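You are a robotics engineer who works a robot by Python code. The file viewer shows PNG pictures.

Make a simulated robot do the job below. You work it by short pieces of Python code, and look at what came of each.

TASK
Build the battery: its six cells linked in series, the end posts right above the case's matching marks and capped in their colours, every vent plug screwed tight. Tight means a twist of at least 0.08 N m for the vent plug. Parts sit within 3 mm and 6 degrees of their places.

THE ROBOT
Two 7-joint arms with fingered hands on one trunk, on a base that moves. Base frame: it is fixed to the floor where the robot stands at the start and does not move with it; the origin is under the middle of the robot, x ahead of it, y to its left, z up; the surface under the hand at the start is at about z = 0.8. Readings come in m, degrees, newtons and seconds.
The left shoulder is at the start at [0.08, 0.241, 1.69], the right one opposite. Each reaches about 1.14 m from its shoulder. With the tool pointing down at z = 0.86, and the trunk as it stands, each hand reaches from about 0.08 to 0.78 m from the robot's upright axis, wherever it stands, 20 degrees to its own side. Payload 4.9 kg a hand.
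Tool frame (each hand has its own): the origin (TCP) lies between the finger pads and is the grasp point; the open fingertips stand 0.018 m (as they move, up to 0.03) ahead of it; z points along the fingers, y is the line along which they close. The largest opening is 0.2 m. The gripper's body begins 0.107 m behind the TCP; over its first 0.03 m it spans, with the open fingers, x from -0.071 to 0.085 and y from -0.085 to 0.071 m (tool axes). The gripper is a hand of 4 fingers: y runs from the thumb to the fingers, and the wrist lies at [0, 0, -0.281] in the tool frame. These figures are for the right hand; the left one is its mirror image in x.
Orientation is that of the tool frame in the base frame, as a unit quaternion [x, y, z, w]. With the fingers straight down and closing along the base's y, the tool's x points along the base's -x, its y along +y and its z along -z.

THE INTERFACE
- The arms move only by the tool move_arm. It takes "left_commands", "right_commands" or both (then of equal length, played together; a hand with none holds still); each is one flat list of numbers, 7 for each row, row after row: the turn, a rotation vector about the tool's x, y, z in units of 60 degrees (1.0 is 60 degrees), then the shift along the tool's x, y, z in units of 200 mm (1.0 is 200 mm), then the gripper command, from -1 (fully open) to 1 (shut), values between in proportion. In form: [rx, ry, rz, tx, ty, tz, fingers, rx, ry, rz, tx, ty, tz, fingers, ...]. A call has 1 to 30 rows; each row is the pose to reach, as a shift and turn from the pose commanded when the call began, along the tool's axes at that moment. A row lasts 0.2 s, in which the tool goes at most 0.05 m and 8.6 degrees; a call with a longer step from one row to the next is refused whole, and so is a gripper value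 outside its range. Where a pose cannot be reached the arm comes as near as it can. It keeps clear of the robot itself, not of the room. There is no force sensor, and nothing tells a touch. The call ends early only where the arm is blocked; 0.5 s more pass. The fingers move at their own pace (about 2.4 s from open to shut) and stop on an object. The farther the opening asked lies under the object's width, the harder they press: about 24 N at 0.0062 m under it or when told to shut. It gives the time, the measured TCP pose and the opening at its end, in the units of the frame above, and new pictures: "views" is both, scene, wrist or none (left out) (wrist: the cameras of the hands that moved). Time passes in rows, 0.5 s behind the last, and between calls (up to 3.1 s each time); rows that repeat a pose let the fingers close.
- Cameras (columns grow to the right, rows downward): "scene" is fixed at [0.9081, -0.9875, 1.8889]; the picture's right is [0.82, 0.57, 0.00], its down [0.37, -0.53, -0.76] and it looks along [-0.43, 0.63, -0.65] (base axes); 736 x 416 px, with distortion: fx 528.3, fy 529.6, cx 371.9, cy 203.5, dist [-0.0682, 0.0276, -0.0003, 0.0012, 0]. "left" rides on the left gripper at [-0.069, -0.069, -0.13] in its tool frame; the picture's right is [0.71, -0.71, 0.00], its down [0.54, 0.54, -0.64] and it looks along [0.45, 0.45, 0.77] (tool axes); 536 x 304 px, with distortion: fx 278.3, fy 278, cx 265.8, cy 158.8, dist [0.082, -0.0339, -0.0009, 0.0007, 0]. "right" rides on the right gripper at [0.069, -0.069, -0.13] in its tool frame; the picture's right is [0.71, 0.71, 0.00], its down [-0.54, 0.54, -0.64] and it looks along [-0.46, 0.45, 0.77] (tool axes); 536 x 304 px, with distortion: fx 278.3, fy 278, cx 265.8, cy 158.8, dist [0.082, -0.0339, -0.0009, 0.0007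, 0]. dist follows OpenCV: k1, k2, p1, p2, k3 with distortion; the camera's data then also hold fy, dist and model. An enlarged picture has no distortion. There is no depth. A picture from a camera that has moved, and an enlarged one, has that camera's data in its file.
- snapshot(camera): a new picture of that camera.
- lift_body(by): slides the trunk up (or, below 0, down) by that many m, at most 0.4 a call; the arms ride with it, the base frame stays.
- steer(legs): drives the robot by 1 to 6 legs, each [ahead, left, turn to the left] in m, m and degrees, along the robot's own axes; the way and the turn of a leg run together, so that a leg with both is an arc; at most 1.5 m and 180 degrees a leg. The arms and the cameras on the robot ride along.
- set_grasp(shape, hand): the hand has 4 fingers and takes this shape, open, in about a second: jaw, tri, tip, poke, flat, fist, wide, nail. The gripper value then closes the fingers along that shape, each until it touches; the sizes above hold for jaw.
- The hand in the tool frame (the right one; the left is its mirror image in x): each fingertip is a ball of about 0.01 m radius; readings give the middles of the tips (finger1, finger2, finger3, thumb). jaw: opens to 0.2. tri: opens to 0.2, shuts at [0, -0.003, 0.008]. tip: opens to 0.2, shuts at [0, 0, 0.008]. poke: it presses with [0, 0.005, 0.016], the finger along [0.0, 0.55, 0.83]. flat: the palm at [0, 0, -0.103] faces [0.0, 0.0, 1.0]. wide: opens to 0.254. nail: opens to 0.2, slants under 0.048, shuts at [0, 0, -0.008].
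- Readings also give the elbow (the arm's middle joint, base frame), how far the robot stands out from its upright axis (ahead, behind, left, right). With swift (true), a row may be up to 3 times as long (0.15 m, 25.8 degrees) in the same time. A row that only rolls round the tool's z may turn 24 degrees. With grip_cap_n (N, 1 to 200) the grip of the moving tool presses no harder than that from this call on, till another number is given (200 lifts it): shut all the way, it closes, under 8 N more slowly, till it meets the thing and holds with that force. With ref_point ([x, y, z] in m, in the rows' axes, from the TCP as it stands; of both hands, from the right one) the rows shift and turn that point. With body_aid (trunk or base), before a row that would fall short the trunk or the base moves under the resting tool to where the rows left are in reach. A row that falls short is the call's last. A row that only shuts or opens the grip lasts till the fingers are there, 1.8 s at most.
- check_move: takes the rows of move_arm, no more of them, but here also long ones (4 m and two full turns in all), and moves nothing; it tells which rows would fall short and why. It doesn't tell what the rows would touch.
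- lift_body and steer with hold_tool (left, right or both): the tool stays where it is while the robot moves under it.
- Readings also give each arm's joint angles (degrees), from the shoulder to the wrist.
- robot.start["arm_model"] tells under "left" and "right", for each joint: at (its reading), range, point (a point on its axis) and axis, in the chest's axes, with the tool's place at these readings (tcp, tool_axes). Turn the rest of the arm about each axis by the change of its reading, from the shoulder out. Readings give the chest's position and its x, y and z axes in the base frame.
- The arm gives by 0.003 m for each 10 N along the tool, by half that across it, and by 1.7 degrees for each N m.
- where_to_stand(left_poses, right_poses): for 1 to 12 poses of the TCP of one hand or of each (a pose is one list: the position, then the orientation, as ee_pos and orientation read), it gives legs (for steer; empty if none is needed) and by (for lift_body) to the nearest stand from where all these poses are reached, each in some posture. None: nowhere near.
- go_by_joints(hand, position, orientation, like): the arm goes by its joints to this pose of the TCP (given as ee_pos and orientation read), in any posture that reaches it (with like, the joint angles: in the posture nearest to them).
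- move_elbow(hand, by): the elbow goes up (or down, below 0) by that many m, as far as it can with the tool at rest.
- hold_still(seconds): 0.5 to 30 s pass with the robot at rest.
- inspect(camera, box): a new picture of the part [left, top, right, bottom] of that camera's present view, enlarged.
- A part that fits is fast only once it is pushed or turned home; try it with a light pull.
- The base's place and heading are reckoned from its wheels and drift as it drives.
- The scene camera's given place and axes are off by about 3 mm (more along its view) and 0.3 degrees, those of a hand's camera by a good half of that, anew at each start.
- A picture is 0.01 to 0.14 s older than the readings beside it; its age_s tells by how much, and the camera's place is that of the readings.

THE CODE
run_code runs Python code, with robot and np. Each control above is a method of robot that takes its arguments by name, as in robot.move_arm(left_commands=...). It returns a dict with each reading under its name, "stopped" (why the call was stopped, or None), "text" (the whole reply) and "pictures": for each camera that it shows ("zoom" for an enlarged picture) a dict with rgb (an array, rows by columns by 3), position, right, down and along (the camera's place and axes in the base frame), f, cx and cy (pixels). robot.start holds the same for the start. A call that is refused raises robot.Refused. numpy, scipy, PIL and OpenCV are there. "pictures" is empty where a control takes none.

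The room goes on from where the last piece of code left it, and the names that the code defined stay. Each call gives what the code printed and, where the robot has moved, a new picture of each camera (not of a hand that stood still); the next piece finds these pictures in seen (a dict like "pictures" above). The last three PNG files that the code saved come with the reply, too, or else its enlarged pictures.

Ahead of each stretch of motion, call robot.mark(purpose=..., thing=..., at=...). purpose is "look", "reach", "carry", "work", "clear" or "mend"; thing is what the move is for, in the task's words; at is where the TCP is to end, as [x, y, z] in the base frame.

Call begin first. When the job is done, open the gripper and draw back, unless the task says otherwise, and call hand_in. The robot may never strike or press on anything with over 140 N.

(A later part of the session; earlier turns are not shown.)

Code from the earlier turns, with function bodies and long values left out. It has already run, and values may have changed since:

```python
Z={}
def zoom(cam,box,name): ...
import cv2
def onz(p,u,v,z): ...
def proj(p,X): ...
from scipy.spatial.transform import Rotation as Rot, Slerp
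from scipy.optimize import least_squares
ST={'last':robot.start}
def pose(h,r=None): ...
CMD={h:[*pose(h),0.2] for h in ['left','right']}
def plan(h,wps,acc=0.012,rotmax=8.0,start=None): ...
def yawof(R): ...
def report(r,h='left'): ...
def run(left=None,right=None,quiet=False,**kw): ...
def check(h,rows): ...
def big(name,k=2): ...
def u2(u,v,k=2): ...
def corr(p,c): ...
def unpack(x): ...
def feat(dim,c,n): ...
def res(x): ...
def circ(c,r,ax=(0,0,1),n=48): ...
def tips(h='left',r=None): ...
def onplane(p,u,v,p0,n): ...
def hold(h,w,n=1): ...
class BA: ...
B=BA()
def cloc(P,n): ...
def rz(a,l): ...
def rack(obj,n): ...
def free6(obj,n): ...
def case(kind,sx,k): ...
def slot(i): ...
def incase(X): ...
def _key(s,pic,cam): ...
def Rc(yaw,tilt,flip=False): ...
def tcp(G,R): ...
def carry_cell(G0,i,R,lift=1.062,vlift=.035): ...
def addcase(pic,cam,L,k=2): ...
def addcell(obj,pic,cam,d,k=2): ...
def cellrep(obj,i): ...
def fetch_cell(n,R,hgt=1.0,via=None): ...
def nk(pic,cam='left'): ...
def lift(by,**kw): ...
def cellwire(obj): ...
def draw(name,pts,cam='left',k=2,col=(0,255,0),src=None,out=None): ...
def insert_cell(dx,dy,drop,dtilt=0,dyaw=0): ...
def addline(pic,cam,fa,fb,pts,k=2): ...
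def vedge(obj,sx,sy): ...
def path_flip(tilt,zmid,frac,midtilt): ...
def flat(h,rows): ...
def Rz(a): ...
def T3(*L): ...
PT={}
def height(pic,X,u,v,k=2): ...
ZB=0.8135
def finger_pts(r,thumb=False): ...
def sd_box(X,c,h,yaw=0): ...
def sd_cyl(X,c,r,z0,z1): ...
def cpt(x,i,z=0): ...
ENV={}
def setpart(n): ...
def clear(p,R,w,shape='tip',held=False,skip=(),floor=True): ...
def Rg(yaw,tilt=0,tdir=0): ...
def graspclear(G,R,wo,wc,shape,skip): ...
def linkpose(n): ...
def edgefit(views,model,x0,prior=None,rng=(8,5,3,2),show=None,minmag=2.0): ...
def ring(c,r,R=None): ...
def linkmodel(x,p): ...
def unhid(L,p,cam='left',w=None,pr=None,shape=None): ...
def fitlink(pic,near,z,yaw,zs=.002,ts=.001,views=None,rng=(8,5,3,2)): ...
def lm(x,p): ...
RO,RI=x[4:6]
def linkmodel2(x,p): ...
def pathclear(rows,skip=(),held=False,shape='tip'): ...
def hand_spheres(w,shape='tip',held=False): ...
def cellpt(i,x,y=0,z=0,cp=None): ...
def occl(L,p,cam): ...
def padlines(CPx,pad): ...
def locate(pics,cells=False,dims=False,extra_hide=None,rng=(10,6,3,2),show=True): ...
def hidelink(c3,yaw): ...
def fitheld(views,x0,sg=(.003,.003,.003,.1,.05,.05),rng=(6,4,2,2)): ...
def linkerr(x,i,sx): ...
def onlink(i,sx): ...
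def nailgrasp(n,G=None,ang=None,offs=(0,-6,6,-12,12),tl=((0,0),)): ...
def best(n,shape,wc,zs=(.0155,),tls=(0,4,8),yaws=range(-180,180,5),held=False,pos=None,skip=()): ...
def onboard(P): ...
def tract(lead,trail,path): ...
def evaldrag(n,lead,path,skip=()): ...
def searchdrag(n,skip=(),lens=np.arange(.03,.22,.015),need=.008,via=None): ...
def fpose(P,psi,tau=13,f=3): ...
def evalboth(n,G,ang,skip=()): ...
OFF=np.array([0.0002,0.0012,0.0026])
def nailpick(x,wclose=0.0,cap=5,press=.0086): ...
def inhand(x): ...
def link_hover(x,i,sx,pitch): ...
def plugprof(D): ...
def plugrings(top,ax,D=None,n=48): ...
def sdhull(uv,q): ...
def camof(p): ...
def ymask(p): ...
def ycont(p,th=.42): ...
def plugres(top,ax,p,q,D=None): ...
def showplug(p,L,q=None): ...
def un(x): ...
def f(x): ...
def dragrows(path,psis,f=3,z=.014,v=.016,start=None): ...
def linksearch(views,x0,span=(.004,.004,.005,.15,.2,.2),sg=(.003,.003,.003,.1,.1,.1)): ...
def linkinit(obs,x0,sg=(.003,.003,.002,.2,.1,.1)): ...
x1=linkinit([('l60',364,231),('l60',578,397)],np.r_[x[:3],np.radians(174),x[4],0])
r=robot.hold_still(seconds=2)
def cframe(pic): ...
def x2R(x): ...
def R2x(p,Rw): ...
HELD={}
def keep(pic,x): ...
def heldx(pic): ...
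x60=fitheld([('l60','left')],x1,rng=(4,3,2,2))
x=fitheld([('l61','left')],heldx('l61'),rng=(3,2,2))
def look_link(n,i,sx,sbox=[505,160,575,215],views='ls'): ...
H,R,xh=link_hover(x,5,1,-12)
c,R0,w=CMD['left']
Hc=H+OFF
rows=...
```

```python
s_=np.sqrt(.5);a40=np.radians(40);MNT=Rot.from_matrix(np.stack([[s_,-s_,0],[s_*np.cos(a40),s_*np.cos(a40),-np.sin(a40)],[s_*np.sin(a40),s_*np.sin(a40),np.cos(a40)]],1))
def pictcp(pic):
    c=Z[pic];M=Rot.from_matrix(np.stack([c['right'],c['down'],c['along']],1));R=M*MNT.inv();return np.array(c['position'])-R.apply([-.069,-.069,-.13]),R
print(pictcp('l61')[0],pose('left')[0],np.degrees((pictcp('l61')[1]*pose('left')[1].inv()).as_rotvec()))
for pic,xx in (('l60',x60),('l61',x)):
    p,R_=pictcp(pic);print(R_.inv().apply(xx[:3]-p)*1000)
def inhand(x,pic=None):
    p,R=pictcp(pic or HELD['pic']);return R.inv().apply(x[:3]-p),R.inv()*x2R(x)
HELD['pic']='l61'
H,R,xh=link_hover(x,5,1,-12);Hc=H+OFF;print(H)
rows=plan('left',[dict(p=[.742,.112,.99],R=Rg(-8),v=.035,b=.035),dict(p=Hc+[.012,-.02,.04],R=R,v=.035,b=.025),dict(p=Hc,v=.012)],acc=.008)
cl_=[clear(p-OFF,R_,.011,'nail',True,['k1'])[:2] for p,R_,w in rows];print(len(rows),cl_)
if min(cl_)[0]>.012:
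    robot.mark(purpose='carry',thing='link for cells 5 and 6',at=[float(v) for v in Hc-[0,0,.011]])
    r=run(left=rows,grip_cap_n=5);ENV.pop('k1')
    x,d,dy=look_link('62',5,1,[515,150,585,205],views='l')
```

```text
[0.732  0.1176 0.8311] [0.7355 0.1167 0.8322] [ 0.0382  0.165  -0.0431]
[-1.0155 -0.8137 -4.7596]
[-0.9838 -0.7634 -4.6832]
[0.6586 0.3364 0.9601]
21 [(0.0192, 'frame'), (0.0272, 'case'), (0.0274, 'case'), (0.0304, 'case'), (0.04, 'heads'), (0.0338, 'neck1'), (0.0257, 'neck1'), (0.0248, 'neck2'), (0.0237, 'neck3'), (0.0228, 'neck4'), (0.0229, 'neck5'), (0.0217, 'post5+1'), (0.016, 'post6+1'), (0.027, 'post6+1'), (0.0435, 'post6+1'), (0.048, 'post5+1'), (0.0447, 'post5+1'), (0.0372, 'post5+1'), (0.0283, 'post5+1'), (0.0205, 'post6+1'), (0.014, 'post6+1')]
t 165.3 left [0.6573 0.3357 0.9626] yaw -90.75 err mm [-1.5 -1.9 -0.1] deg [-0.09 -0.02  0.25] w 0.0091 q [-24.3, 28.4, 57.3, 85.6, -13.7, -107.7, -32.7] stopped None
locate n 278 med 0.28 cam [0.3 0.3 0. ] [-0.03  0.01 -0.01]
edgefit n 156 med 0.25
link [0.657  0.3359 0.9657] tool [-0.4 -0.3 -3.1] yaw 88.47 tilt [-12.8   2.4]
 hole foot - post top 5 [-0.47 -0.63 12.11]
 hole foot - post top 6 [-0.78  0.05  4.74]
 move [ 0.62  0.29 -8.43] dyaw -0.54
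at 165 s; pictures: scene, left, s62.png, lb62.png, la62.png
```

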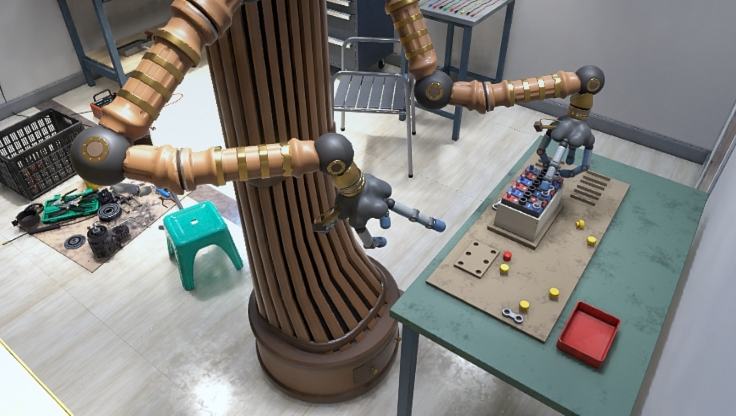

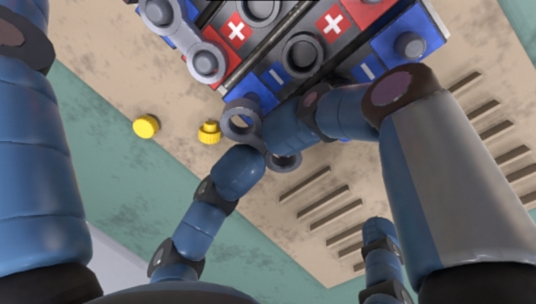

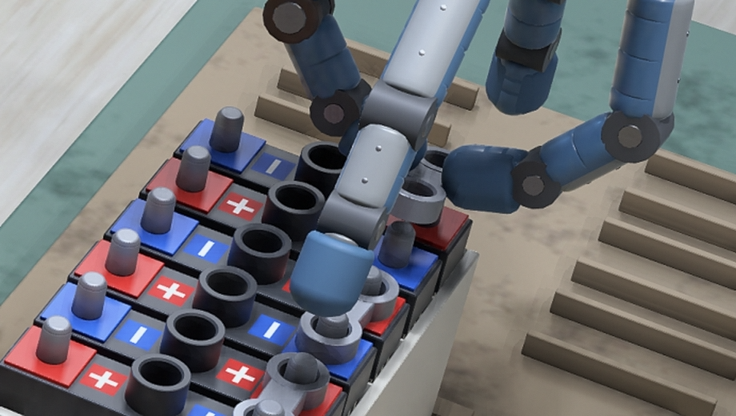

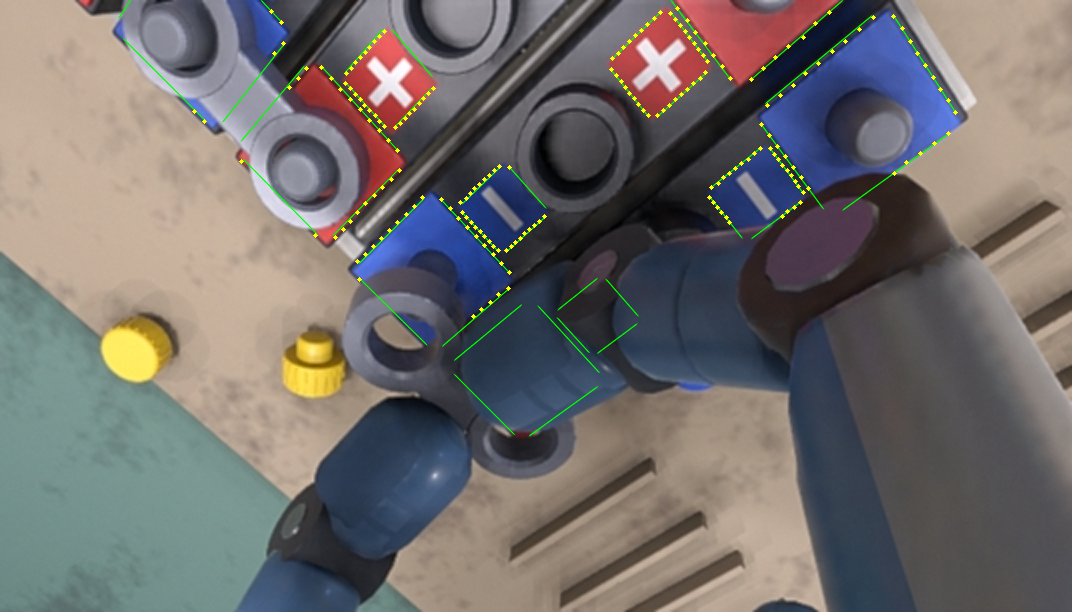

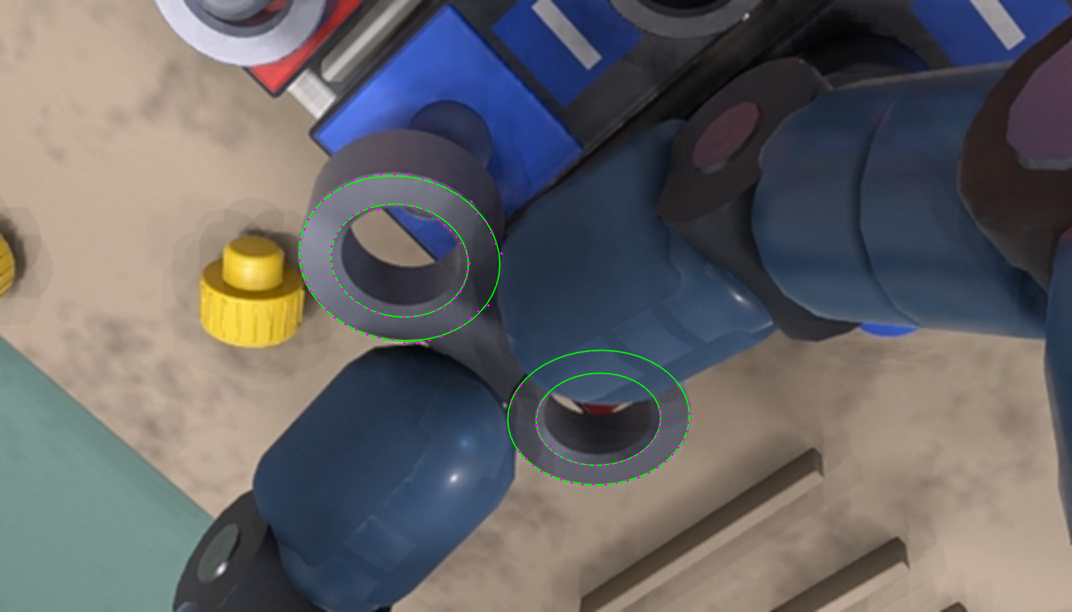

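```python
c,R,w=CMD['left'];R2=Rot.from_euler('x',2,degrees=True)*R;T=c+[.0005,0,-.014]
print(clear(T-OFF,R2,.011,'nail',True))
rows=[(c+[.0005,0,-dz],Rot.from_euler('x',a,degrees=True)*R,w) for dz,a in ((.002,1),(.006,2),(.0095,2),(.012,2),(.014,2))]
r=run(left=rows,grip_cap_n=5)
x,d,dy=look_link('63',5,1,[515,150,585,205],views='l')
```

```text
(0.0012, 'post2+1', 'f1s2')
t 166.8 left [0.6598 0.3354 0.9448] yaw -90.89 err mm [ 0.5 -2.2 -3.9] deg [-0.06 -0.3   0.1 ] w 0.0088 q [-25.0, 27.3, 56.8, 84.6, -14.1, -104.7, -31.6] stopped None
locate n 250 med 0.33 cam [-0.4 -0.6 -0.8] [-0.01 -0.01 -0.09]
edgefit n 151 med 0.2
link [0.6575 0.3351 0.9497] tool [-1.2 -2.3 -4.8] yaw 88.18 tilt [-11.3   2.2]
 hole foot - post top 5 [ 0.01 -1.27 -4.39]
 hole foot - post top 6 [ -0.1   -0.4  -10.88]
 move [0.04 0.84 7.63] dyaw -0.2
at 167 s; pictures: scene, left, s63.png, lb63.png, la63.png
```

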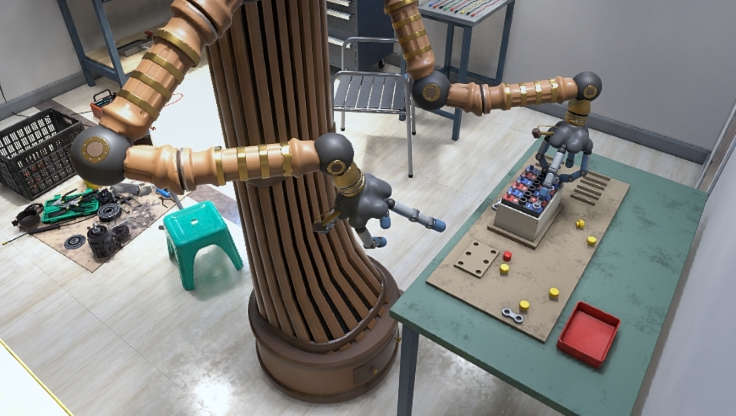

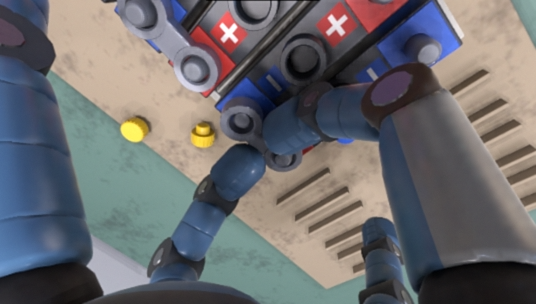

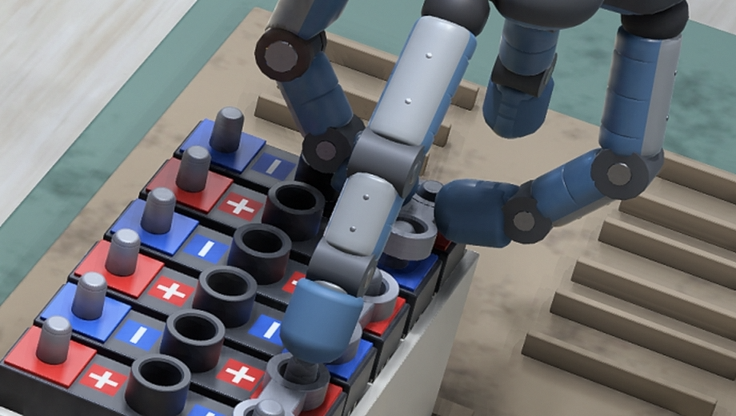

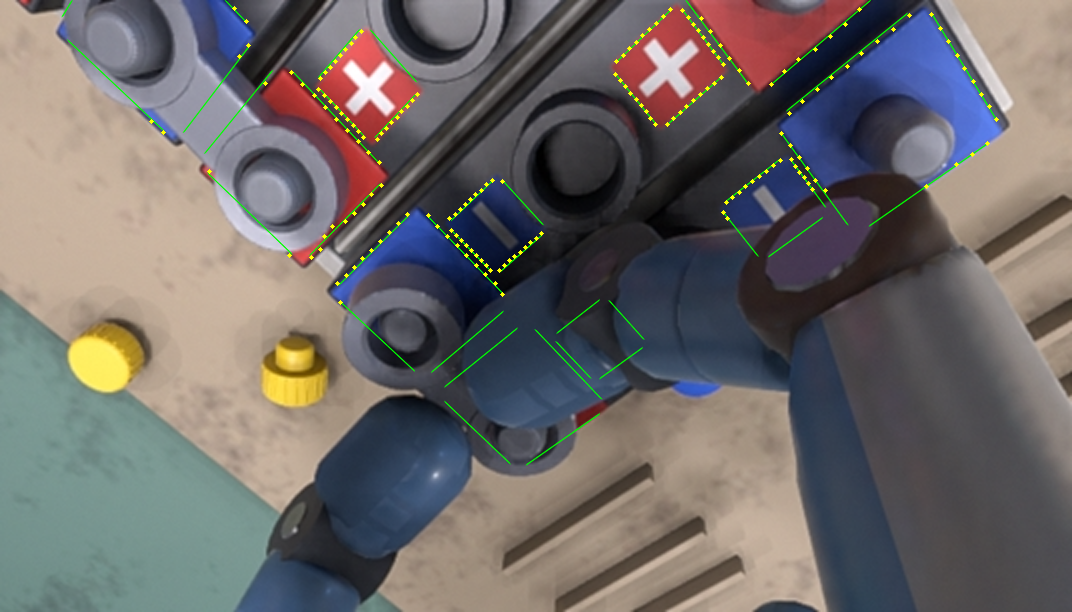

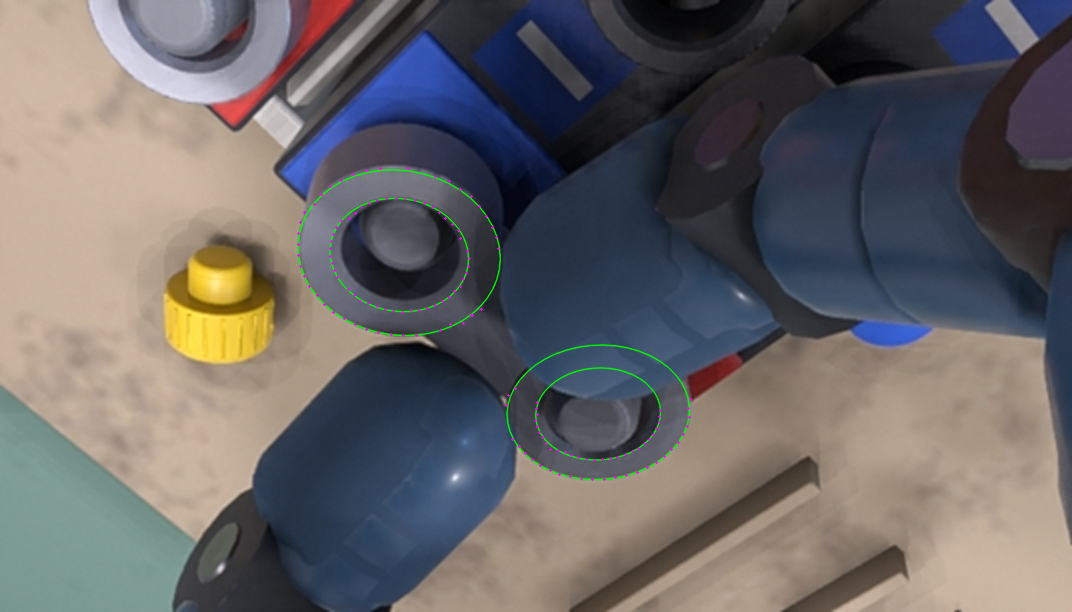

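```python
c,R,w=CMD['left'];T=c+[0,.0004,.0005]
robot.mark(purpose='clear',thing='link for cells 5 and 6',at=[float(v) for v in T+[0,0,.035]])
rows=[(c,R,.019),(c,R,.019)]+plan('left',[dict(p=T+[0,0,.035],v=.014)],start=(c,R,.019))
r=run(left=rows,grip_cap_n=5)
def seated(n,i,sx,sbox,views='ls'):
    zoom('left',[195,0,365,150],'la'+n);zoom('left',[110,0,470,220],'lb'+n);zoom('scene',sbox,'s'+n)
    a,b=cellpt(i,sx*.042,0,0),cellpt(i+1,sx*.042,0,0);x=np.r_[(a+b)[:2]/2,.9432,np.arctan2(*(b-a)[1::-1]),0,0]
    locate(['lb'+n,'la'+n],extra_hide=hidelink(x[:3],np.pi/2),show=False)
    x=fitheld([('la'+n,'left'),('s'+n,'scene')][:len(views)],x,rng=(8,5,3,2));linkerr(x,i,sx);return x
x=seated('64',5,1,[515,150,585,205]);onlink(5,1)
for path in ([(.513,.145),(.513,.10)],[(.513,.145),(.513,.08)],[(.513,.145),(.525,.117),(.56,.11)],[(.513,.145),(.525,.117),(.58,.11)],[(.513,.145),(.525,.117),(.56,.11),(.61,.11)],[(.513,.145),(.525,.117),(.56,.11),(.70,.11)],[(.513,.145),(.525,.117),(.56,.11),(.73,.11)]):
    e=evaldrag('k5','a',path);print(path[-1],e)
    G,ang=e[3],e[4];print('   ',[(ya,clear(np.r_[G,ZB+.0025],Rg(ya),.024,'nail',False,['k5'])) for ya in (ang%180,ang%180-180)])
```

```text
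t 168.9 left [0.6608 0.3369 0.9805] yaw -90.87 err mm [ 1.5 -1.1 -3.7] deg [ 0.1  -0.46  0.11] w 0.0187 q [-25.5, 28.7, 57.0, 88.2, -15.5, -108.8, -32.5] stopped None
locate n 406 med 0.48 cam [ 0.9 -0.1 -0.9] [ 0.01 -0.    0.02]
edgefit n 271 med 0.24
link [0.6582 0.3342 0.943 ] tool [ 3.8 -2.7 37.4] yaw 88.11 tilt [ 0.1 -0.2]
 hole foot - post top 5 [  0.99  -0.71 -14.58]
 hole foot - post top 6 [  1.04   0.8  -14.53]
 move [-1.02 -0.04 14.55] dyaw 0.09
(0.513, 0.1) (-1, np.float64(0.006147285554313826), np.float64(-0.004730906073499075), array([0.5132, 0.1165]), np.float64(89.33312446574276))
    [(np.float64(89.33312446574276), (-0.0018, 'post1-1', 'cam')), (np.float64(-90.66687553425724), (0.0021, 'plate', 'f1s2'))]
(0.513, 0.08) (-1, np.float64(0.0001769529712640043), np.float64(-0.004570336965934119), array([0.5131, 0.0965]), np.float64(89.62313241412222))
    [(np.float64(89.62313241412222), (-0.0007, 'plate', 'f4s2')), (np.float64(-90.37686758587778), (-0.0007, 'plate', 'f2s2'))]
(0.56, 0.11) ((-0.022, 'case', 'f4s0'), np.float64(0.007), np.float64(0.0377), array([0.5469, 0.1201]), 142)
    [(142, (-0.0214, 'case', 'f4s0')), (-38, (-0.0214, 'case', 'f2s0'))]
(0.58, 0.11) ((-0.0277, 'case', 'f4s0'), np.float64(0.007), np.float64(0.0603), array([0.5648, 0.1166]), 156)
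    [(156, (-0.027, 'case', 'f4s0')), (-24, (-0.027, 'case', 'f2s0'))]
(0.61, 0.11) ((-0.0291, 'case', 'f4s0'), np.float64(0.007), np.float64(0.0945), array([0.5937, 0.1127]), 171)
    [(171, (-0.0287, 'case', 'f4s0')), (-9, (-0.0287, 'case', 'f2s0'))]
(0.7, 0.11) ((-0.006, 'neck1', 'cam'), np.float64(0.007), np.float64(0.1441), array([0.6835, 0.1102]), 179)
    [(179, (-0.006, 'neck1', 'cam')), (-1, (-0.0059, 'frame', 'f2s2'))]
(0.73, 0.11) ((-0.0054, 'post1+1', 'cam'), np.float64(0.007), np.float64(0.1139), array([0.7135, 0.1101]), 180)
    [(0, (0.0088, 'heads', 'palm')), (-180, (-0.005, 'post1+1', 'cam'))]
at 169 s; pictures: scene, left, lb64.png, la64.png, s64.png
```

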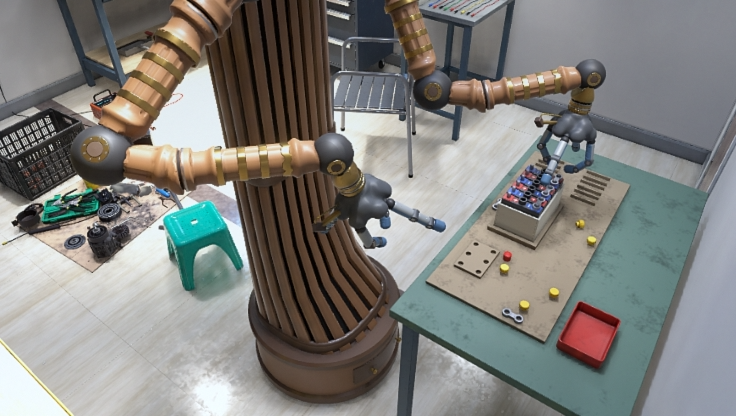

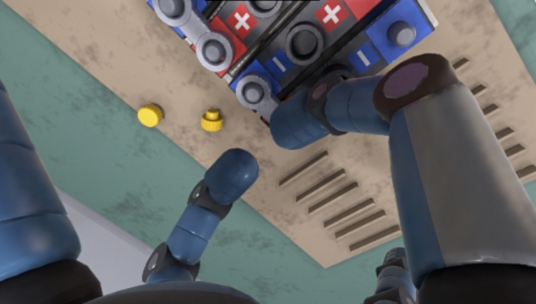

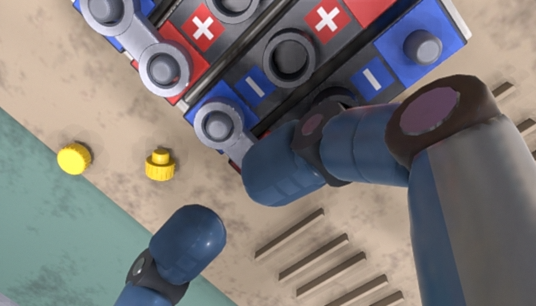

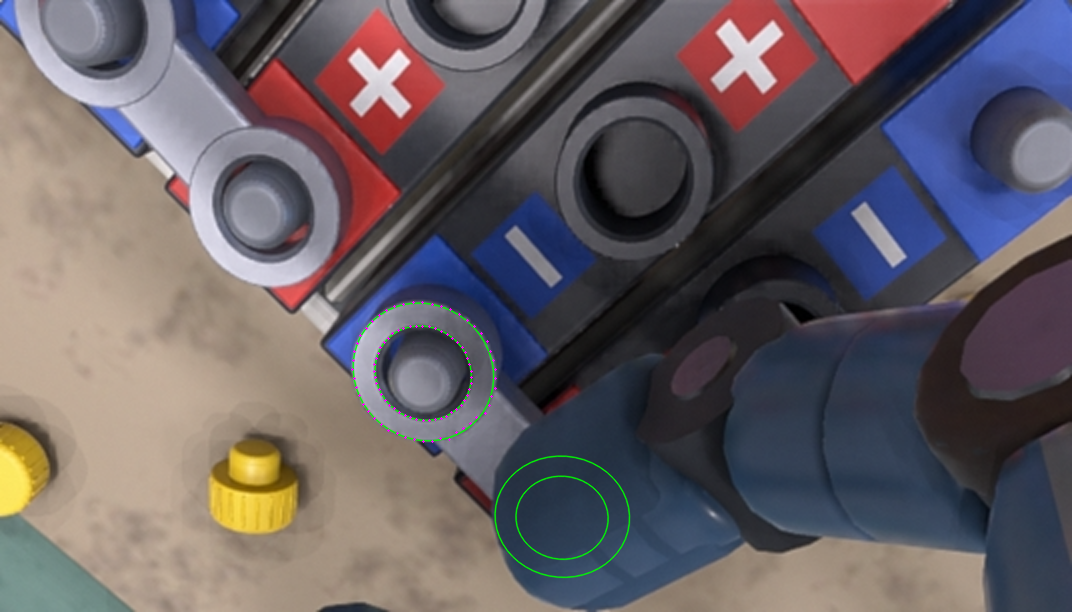

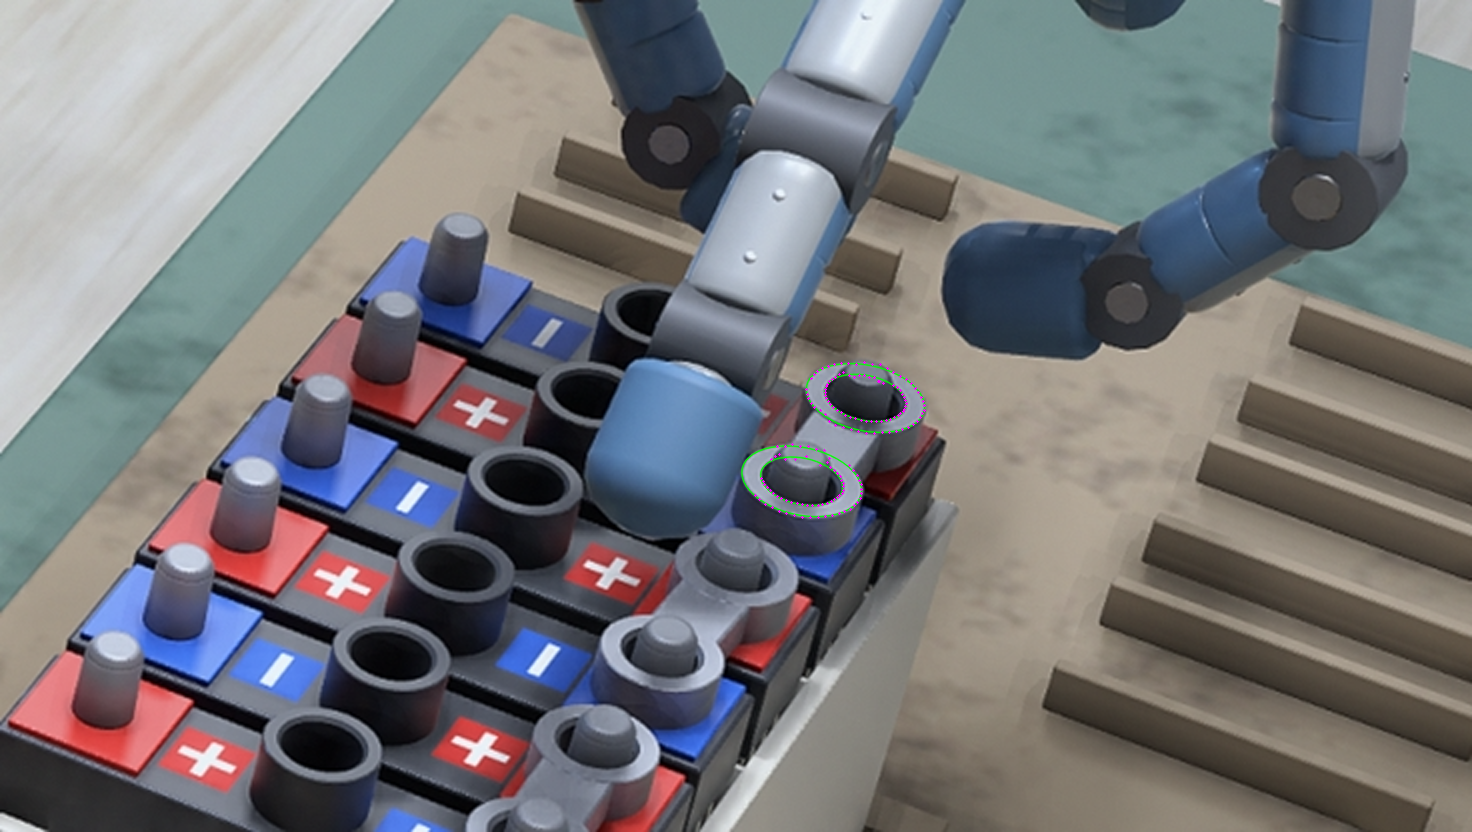

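```python
def clears(p,R,w,shape='tip',held=False,skip=(),n=4):
    S,tag=hand_spheres(w,shape,held);X=p+R.apply(S[:,:3]);o=[]
    for k,f in ENV.items():
        if k in skip: continue
        d=f(X)-S[:,3];j=d.argmin();o.append((round(float(d[j])*1000,1),k,str(tag[j])))
    return sorted(o)[:n]
for G in ((.516,.1195),(.518,.1195),(.518,.115),(.520,.122)):
    for ya in (-90,-93,-96):
        print(G,ya,round(onboard([np.array(G)-[.02,0]])*1000,1),clears(np.r_[G,ZB+.0025],Rg(ya),.02,'nail',False,['k5']))
for psi in (45,60,75,90):
    L=[]
    for q in [(.5176,.256),(.517,.22),(.517,.18),(.517,.14),(.517,.103)]:
        T,R=fpose(np.r_[q,ZB+.014],psi);L.append(clear(T,R,.019,'nail',False,['k5']))
    print(psi,L)
```

```text
(0.516, 0.1195) -90 0.0 [(-1.6, 'plate', 'f1s2'), (0.8, 'heads', 'palm'), (10.2, 'case', 'palm'), (10.6, 'frame', 'f3s2')]
(0.516, 0.1195) -93 0.0 [(1.3, 'heads', 'palm'), (3.9, 'frame', 'f3s2'), (4.9, 'plate', 'f1s2'), (9.6, 'case', 'palm')]
(0.516, 0.1195) -96 0.0 [(-3.1, 'frame', 'f3s2'), (0.2, 'heads', 'palm'), (8.4, 'case', 'f3s2'), (11.5, 'plate', 'f1s2')]
(0.518, 0.1195) -90 2.0 [(-3.0, 'plate', 'f1s2'), (0.4, 'heads', 'palm'), (8.7, 'frame', 'f3s2'), (9.5, 'case', 'palm')]
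(0.518, 0.1195) -93 2.0 [(-0.2, 'heads', 'palm'), (2.1, 'frame', 'f3s2'), (3.1, 'plate', 'f1s2'), (8.8, 'case', 'palm')]
(0.518, 0.1195) -96 2.0 [(-5.0, 'frame', 'f3s2'), (-1.2, 'heads', 'palm'), (6.4, 'case', 'f3s2'), (9.8, 'plate', 'f1s2')]
(0.518, 0.115) -90 2.1 [(-3.0, 'plate', 'f1s2'), (3.4, 'heads', 'palm'), (8.6, 'frame', 'f3s2'), (10.5, 'case', 'palm')]
(0.518, 0.115) -93 2.1 [(2.0, 'frame', 'f3s2'), (2.4, 'heads', 'palm'), (3.0, 'plate', 'f1s2'), (10.0, 'case', 'palm')]
(0.518, 0.115) -96 2.1 [(-5.1, 'frame', 'f3s2'), (1.7, 'heads', 'palm'), (6.3, 'case', 'f3s2'), (9.7, 'plate', 'f1s2')]
(0.52, 0.122) -90 4.0 [(-4.0, 'plate', 'f1s2'), (-2.0, 'heads', 'palm'), (6.9, 'frame', 'f3s2'), (8.1, 'post1-1', 'palm')]
(0.52, 0.122) -93 4.0 [(-2.9, 'heads', 'palm'), (0.4, 'frame', 'f3s2'), (1.3, 'plate', 'f1s2'), (7.8, 'case', 'palm')]
(0.52, 0.122) -96 4.0 [(-6.8, 'frame', 'f3s2'), (-4.0, 'heads', 'palm'), (4.5, 'case', 'f3s2'), (8.1, 'plate', 'f1s2')]
45 [(0.0123, 'frame', 'f3s2'), (0.0121, 'frame', 'f3s2'), (0.0112, 'frame', 'f3s2'), (0.0178, 'frame', 'f3s2'), (0.0078, 'plate', 'f3s2')]
60 [(0.0116, 'frame', 'f3s2'), (0.0114, 'frame', 'f3s2'), (0.0105, 'frame', 'f3s2'), (0.0177, 'frame', 'f3s2'), (0.0068, 'plate', 'f3s2')]
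75 [(0.0107, 'frame', 'f3s2'), (0.0105, 'frame', 'f3s2'), (0.0096, 'frame', 'f3s2'), (0.0173, 'frame', 'f3s2'), (0.0055, 'plate', 'f3s2')]
90 [(0.0012, 'post1-1', 'palm'), (0.0088, 'frame', 'f3s2'), (0.008, 'frame', 'f3s2'), (0.0168, 'frame', 'f3s2'), (0.0045, 'plate', 'f3s2')]
at 169 s; pictures: none, as the robot has not moved
```

```python
zoom('scene',[440,205,520,270],'s65')
def outline(k,z,lim):
    xs=np.arange(lim[0],lim[1],.0005);ys=np.arange(lim[2],lim[3],.0005);X,Y=np.meshgrid(xs,ys);d=ENV[k](np.c_[X.ravel(),Y.ravel(),np.full(X.size,ZB+.002)]).reshape(X.shape)
    cs,_=cv2.findContours((d<=1e-5).astype(np.uint8),cv2.RETR_EXTERNAL,cv2.CHAIN_APPROX_NONE);c=cs[0][:,0];return np.c_[xs[c[:,0]],ys[c[:,1]],np.full(len(c),z)]
ys=np.linspace(0,.3,20)
draw('s65',[outline('plate',ZB+.008,(.5,.63,-.06,.11)),outline('frame',ZB+.012,(.5,.72,.13,.41)),np.c_[.4945+ys*.0122,ys,0*ys+ZB],ring(np.r_[PT['k5a'][:2],ZB+.0097],RO)],'scene');
for k in ('plate','frame'):
    o=outline(k,0,(.5,.72,-.06,.41));print(k,[o[(o[:,:2]@v).argmax(),:2] for v in ([-1,1],[-1,-1],[1,-1],[1,1])])
```

```text
plate [array([0.525 , 0.0865]), array([ 0.5225, -0.032 ]), array([ 0.605 , -0.0335]), array([0.6075, 0.085 ])]
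frame [array([0.5405, 0.385 ]), array([0.5355, 0.1565]), array([0.687, 0.153]), array([0.692 , 0.3815])]
at 169 s; pictures: s65.png
```

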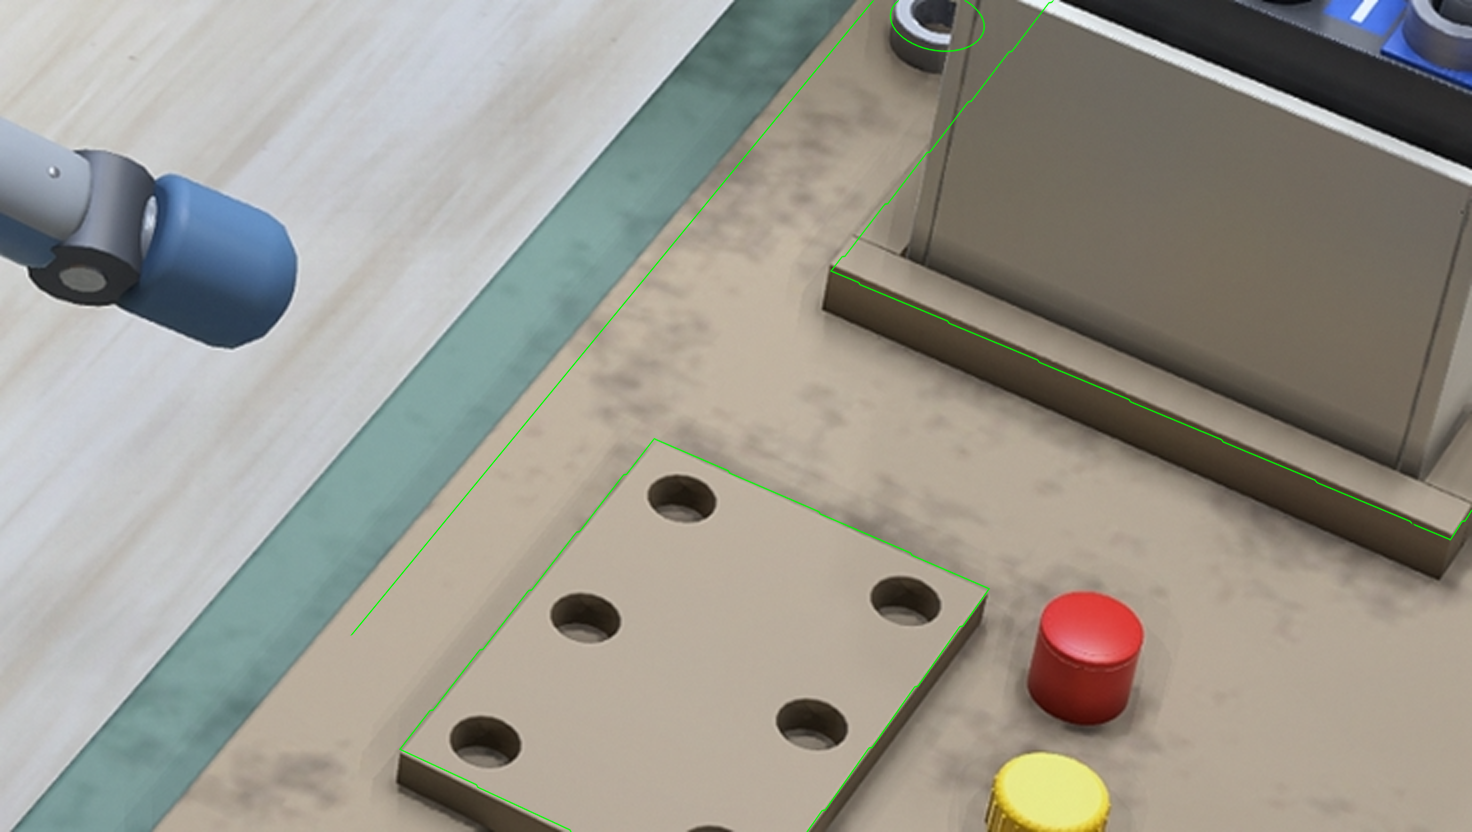

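```python
def onboard(P):
    P=np.atleast_2d(P);xw=.4885+(P[:,1])*.0225;xe=.8251+P[:,1]*.0245
    return np.min([P[:,0]-xw,xe-P[:,0],P[:,1]+.1235,.625-P[:,1]])
print([onz(B.cam('s65','scene'),*u2(u,v),ZB) for u,v in ((152,830),(500,430),(860,5))])
a=PT['k5a'][:2];T,R=fpose(np.r_[a,ZB+.0155+.018],72);T=T+OFF
rows=plan('left',[dict(p=CMD['left'][0]+[-.02,-.025,.022],b=.02),dict(p=[T[0]-.002,T[1],1.0],R=R,w=.02,b=.04),dict(p=T,R=R,v=.03)])
cl_=[clear(p-OFF,R_,w,'nail',False,['k5'])[:2] for p,R_,w in rows];print(len(rows),cl_);check('left',rows)
if min(cl_)[0]>.01:
    robot.mark(purpose='reach',thing='link for cells 4 and 5',at=[float(v) for v in T])
    r=run(left=rows);tp=tips()[2];print(tp,a)
    zoom('scene',[470,185,520,225],'s66');c=B.cam('s66','scene')
    draw('s66',[circ(tp,.01,c['along']),ring(np.r_[a,ZB+.0097],RO),ring(np.r_[a,ZB+.0097],RI)],'scene');
    zoom('left',[320,190,450,304],'l66');c=B.cam('l66','left')
    draw('l66',[circ(tp,.01,tp-c['position']),ring(np.r_[a,ZB+.0097],RO),ring(np.r_[a,ZB+.0097],RI)],'left');
```

```text
[array([ 0.4868, -0.076 ,  0.8135]), array([0.4918, 0.0773, 0.8135]), array([0.4959, 0.2623, 0.8135])]
14 [(0.0405, 'post5+1'), (0.05, 'post5+1'), (0.0536, 'post4+1'), (0.046, 'neck6'), (0.0284, 'post6-1'), (0.0249, 'post6-1'), (0.0289, 'post5-1'), (0.0386, 'post4-1'), (0.0372, 'heads'), (0.0301, 'case'), (0.0245, 'case'), (0.024, 'case'), (0.0237, 'case'), (0.0192, 'frame')]
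every row is in reach
left fingertips at the last pose, as now bent (base frame): [[0.431, -0.013, 0.911], [0.492, 0.114, 0.874], [0.518, 0.255, 0.846], [0.456, 0.126, 0.874]]
t 172.2 left [0.4754 0.1197 0.8688] yaw -108.17 err mm [ 2.5  0.5 -1.2] deg [ 0.15 -0.13 -0.17] w 0.0209 q [-85.1, 39.5, 116.8, 102.7, -26.6, -93.8, -52.0] stopped None
[0.5207 0.2556 0.8476] [0.5176 0.256 ]
at 172 s; pictures: scene, left, s66.png, l66.png
```

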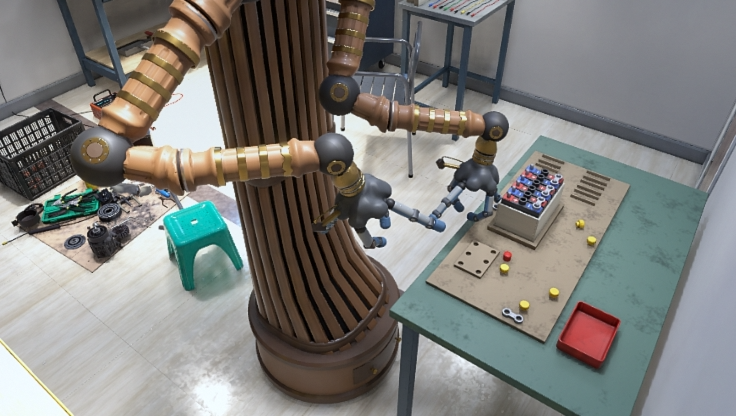

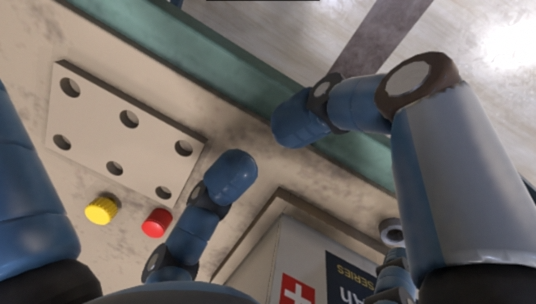

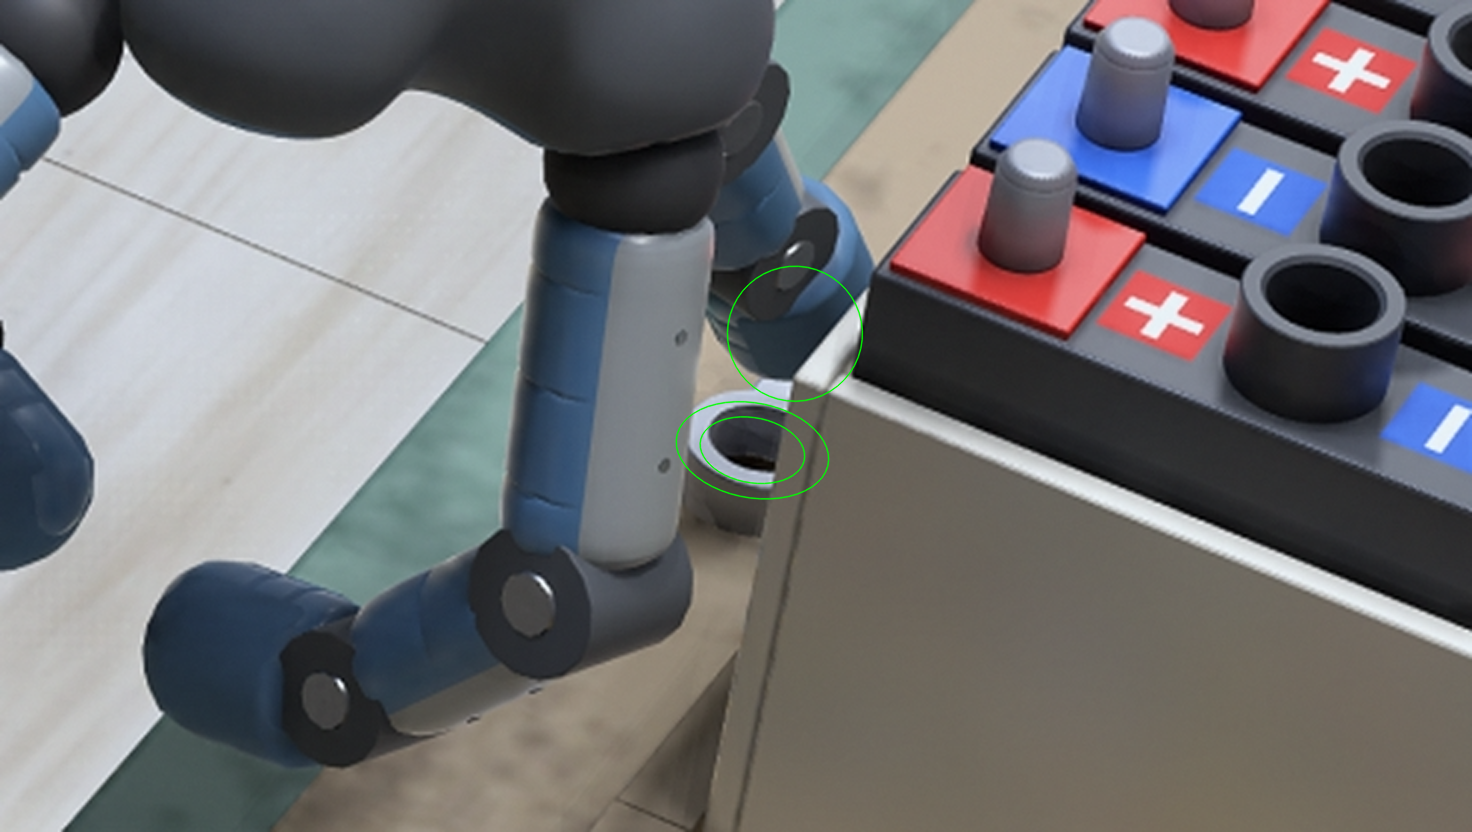

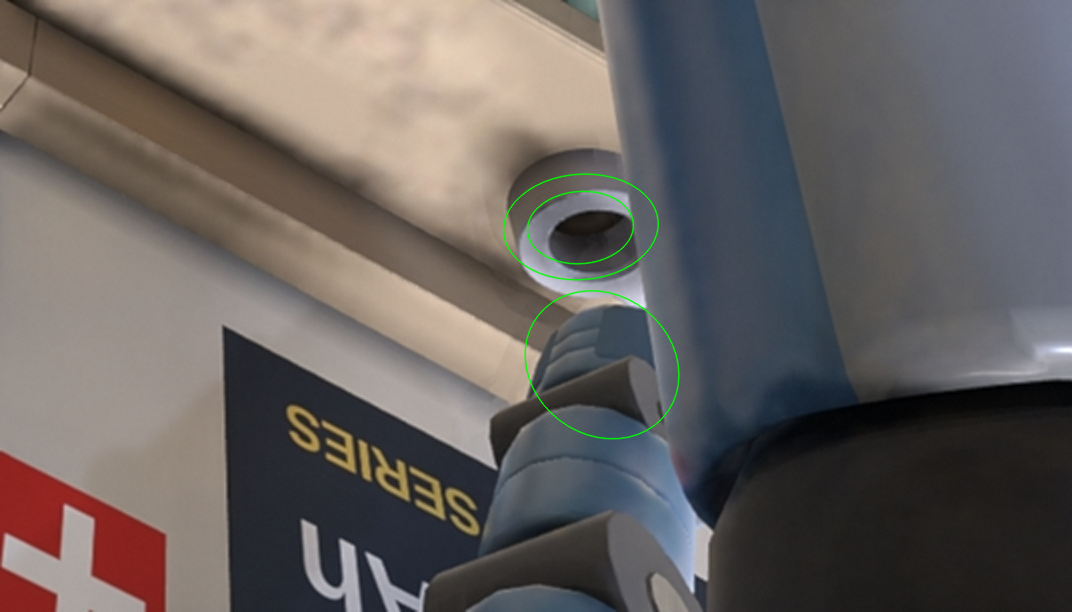

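```python
a1=onz(B.cam('s66','scene'),*u2(762,438),ZB+.0097);a2=onz(B.cam('l66','left'),*u2(596,241),ZB+.0097);print(a1,a2)
a=(a1*.6+a2*.4)[:2]
rows=dragrows([a,(.5155,.20),(.5112,.0965)],[72,74,82],z=.015)
cl_=[clear(p-OFF,R_,w,'nail',False,['k5'])[:2] for p,R_,w in rows];print(len(rows),cl_)
robot.mark(purpose='work',thing='link for cells 4 and 5 (slide it clear of the case)',at=[float(v) for v in rows[-1][0]])
r=run(left=rows);tp=tips()[2];print(tp)
zoom('scene',[450,210,500,250],'s67');big('s67');zoom('left',[320,190,450,304],'l67');big('l67')
```

```text
[0.5177 0.2595 0.8232] [0.5184 0.2598 0.8232]
15 [(0.0151, 'frame'), (0.0121, 'frame'), (0.0108, 'frame'), (0.0109, 'frame'), (0.0112, 'frame'), (0.0114, 'frame'), (0.0117, 'frame'), (0.0119, 'frame'), (0.0121, 'frame'), (0.0124, 'frame'), (0.018, 'frame'), (0.0261, 'plate'), (0.0151, 'plate'), (0.0088, 'plate'), (0.0065, 'plate')]
t 175.7 left [ 0.4908 -0.0465  0.8492] yaw -97.91 err mm [-0.4 -0.5 -2.3] deg [ 0.23 -0.02  0.09] w 0.0207 q [-88.7, 49.3, 115.1, 92.2, -34.2, -79.0, -30.8] stopped None
[0.5108 0.0973 0.8312]
at 176 s; pictures: scene, left, s67.png, l67.png
```

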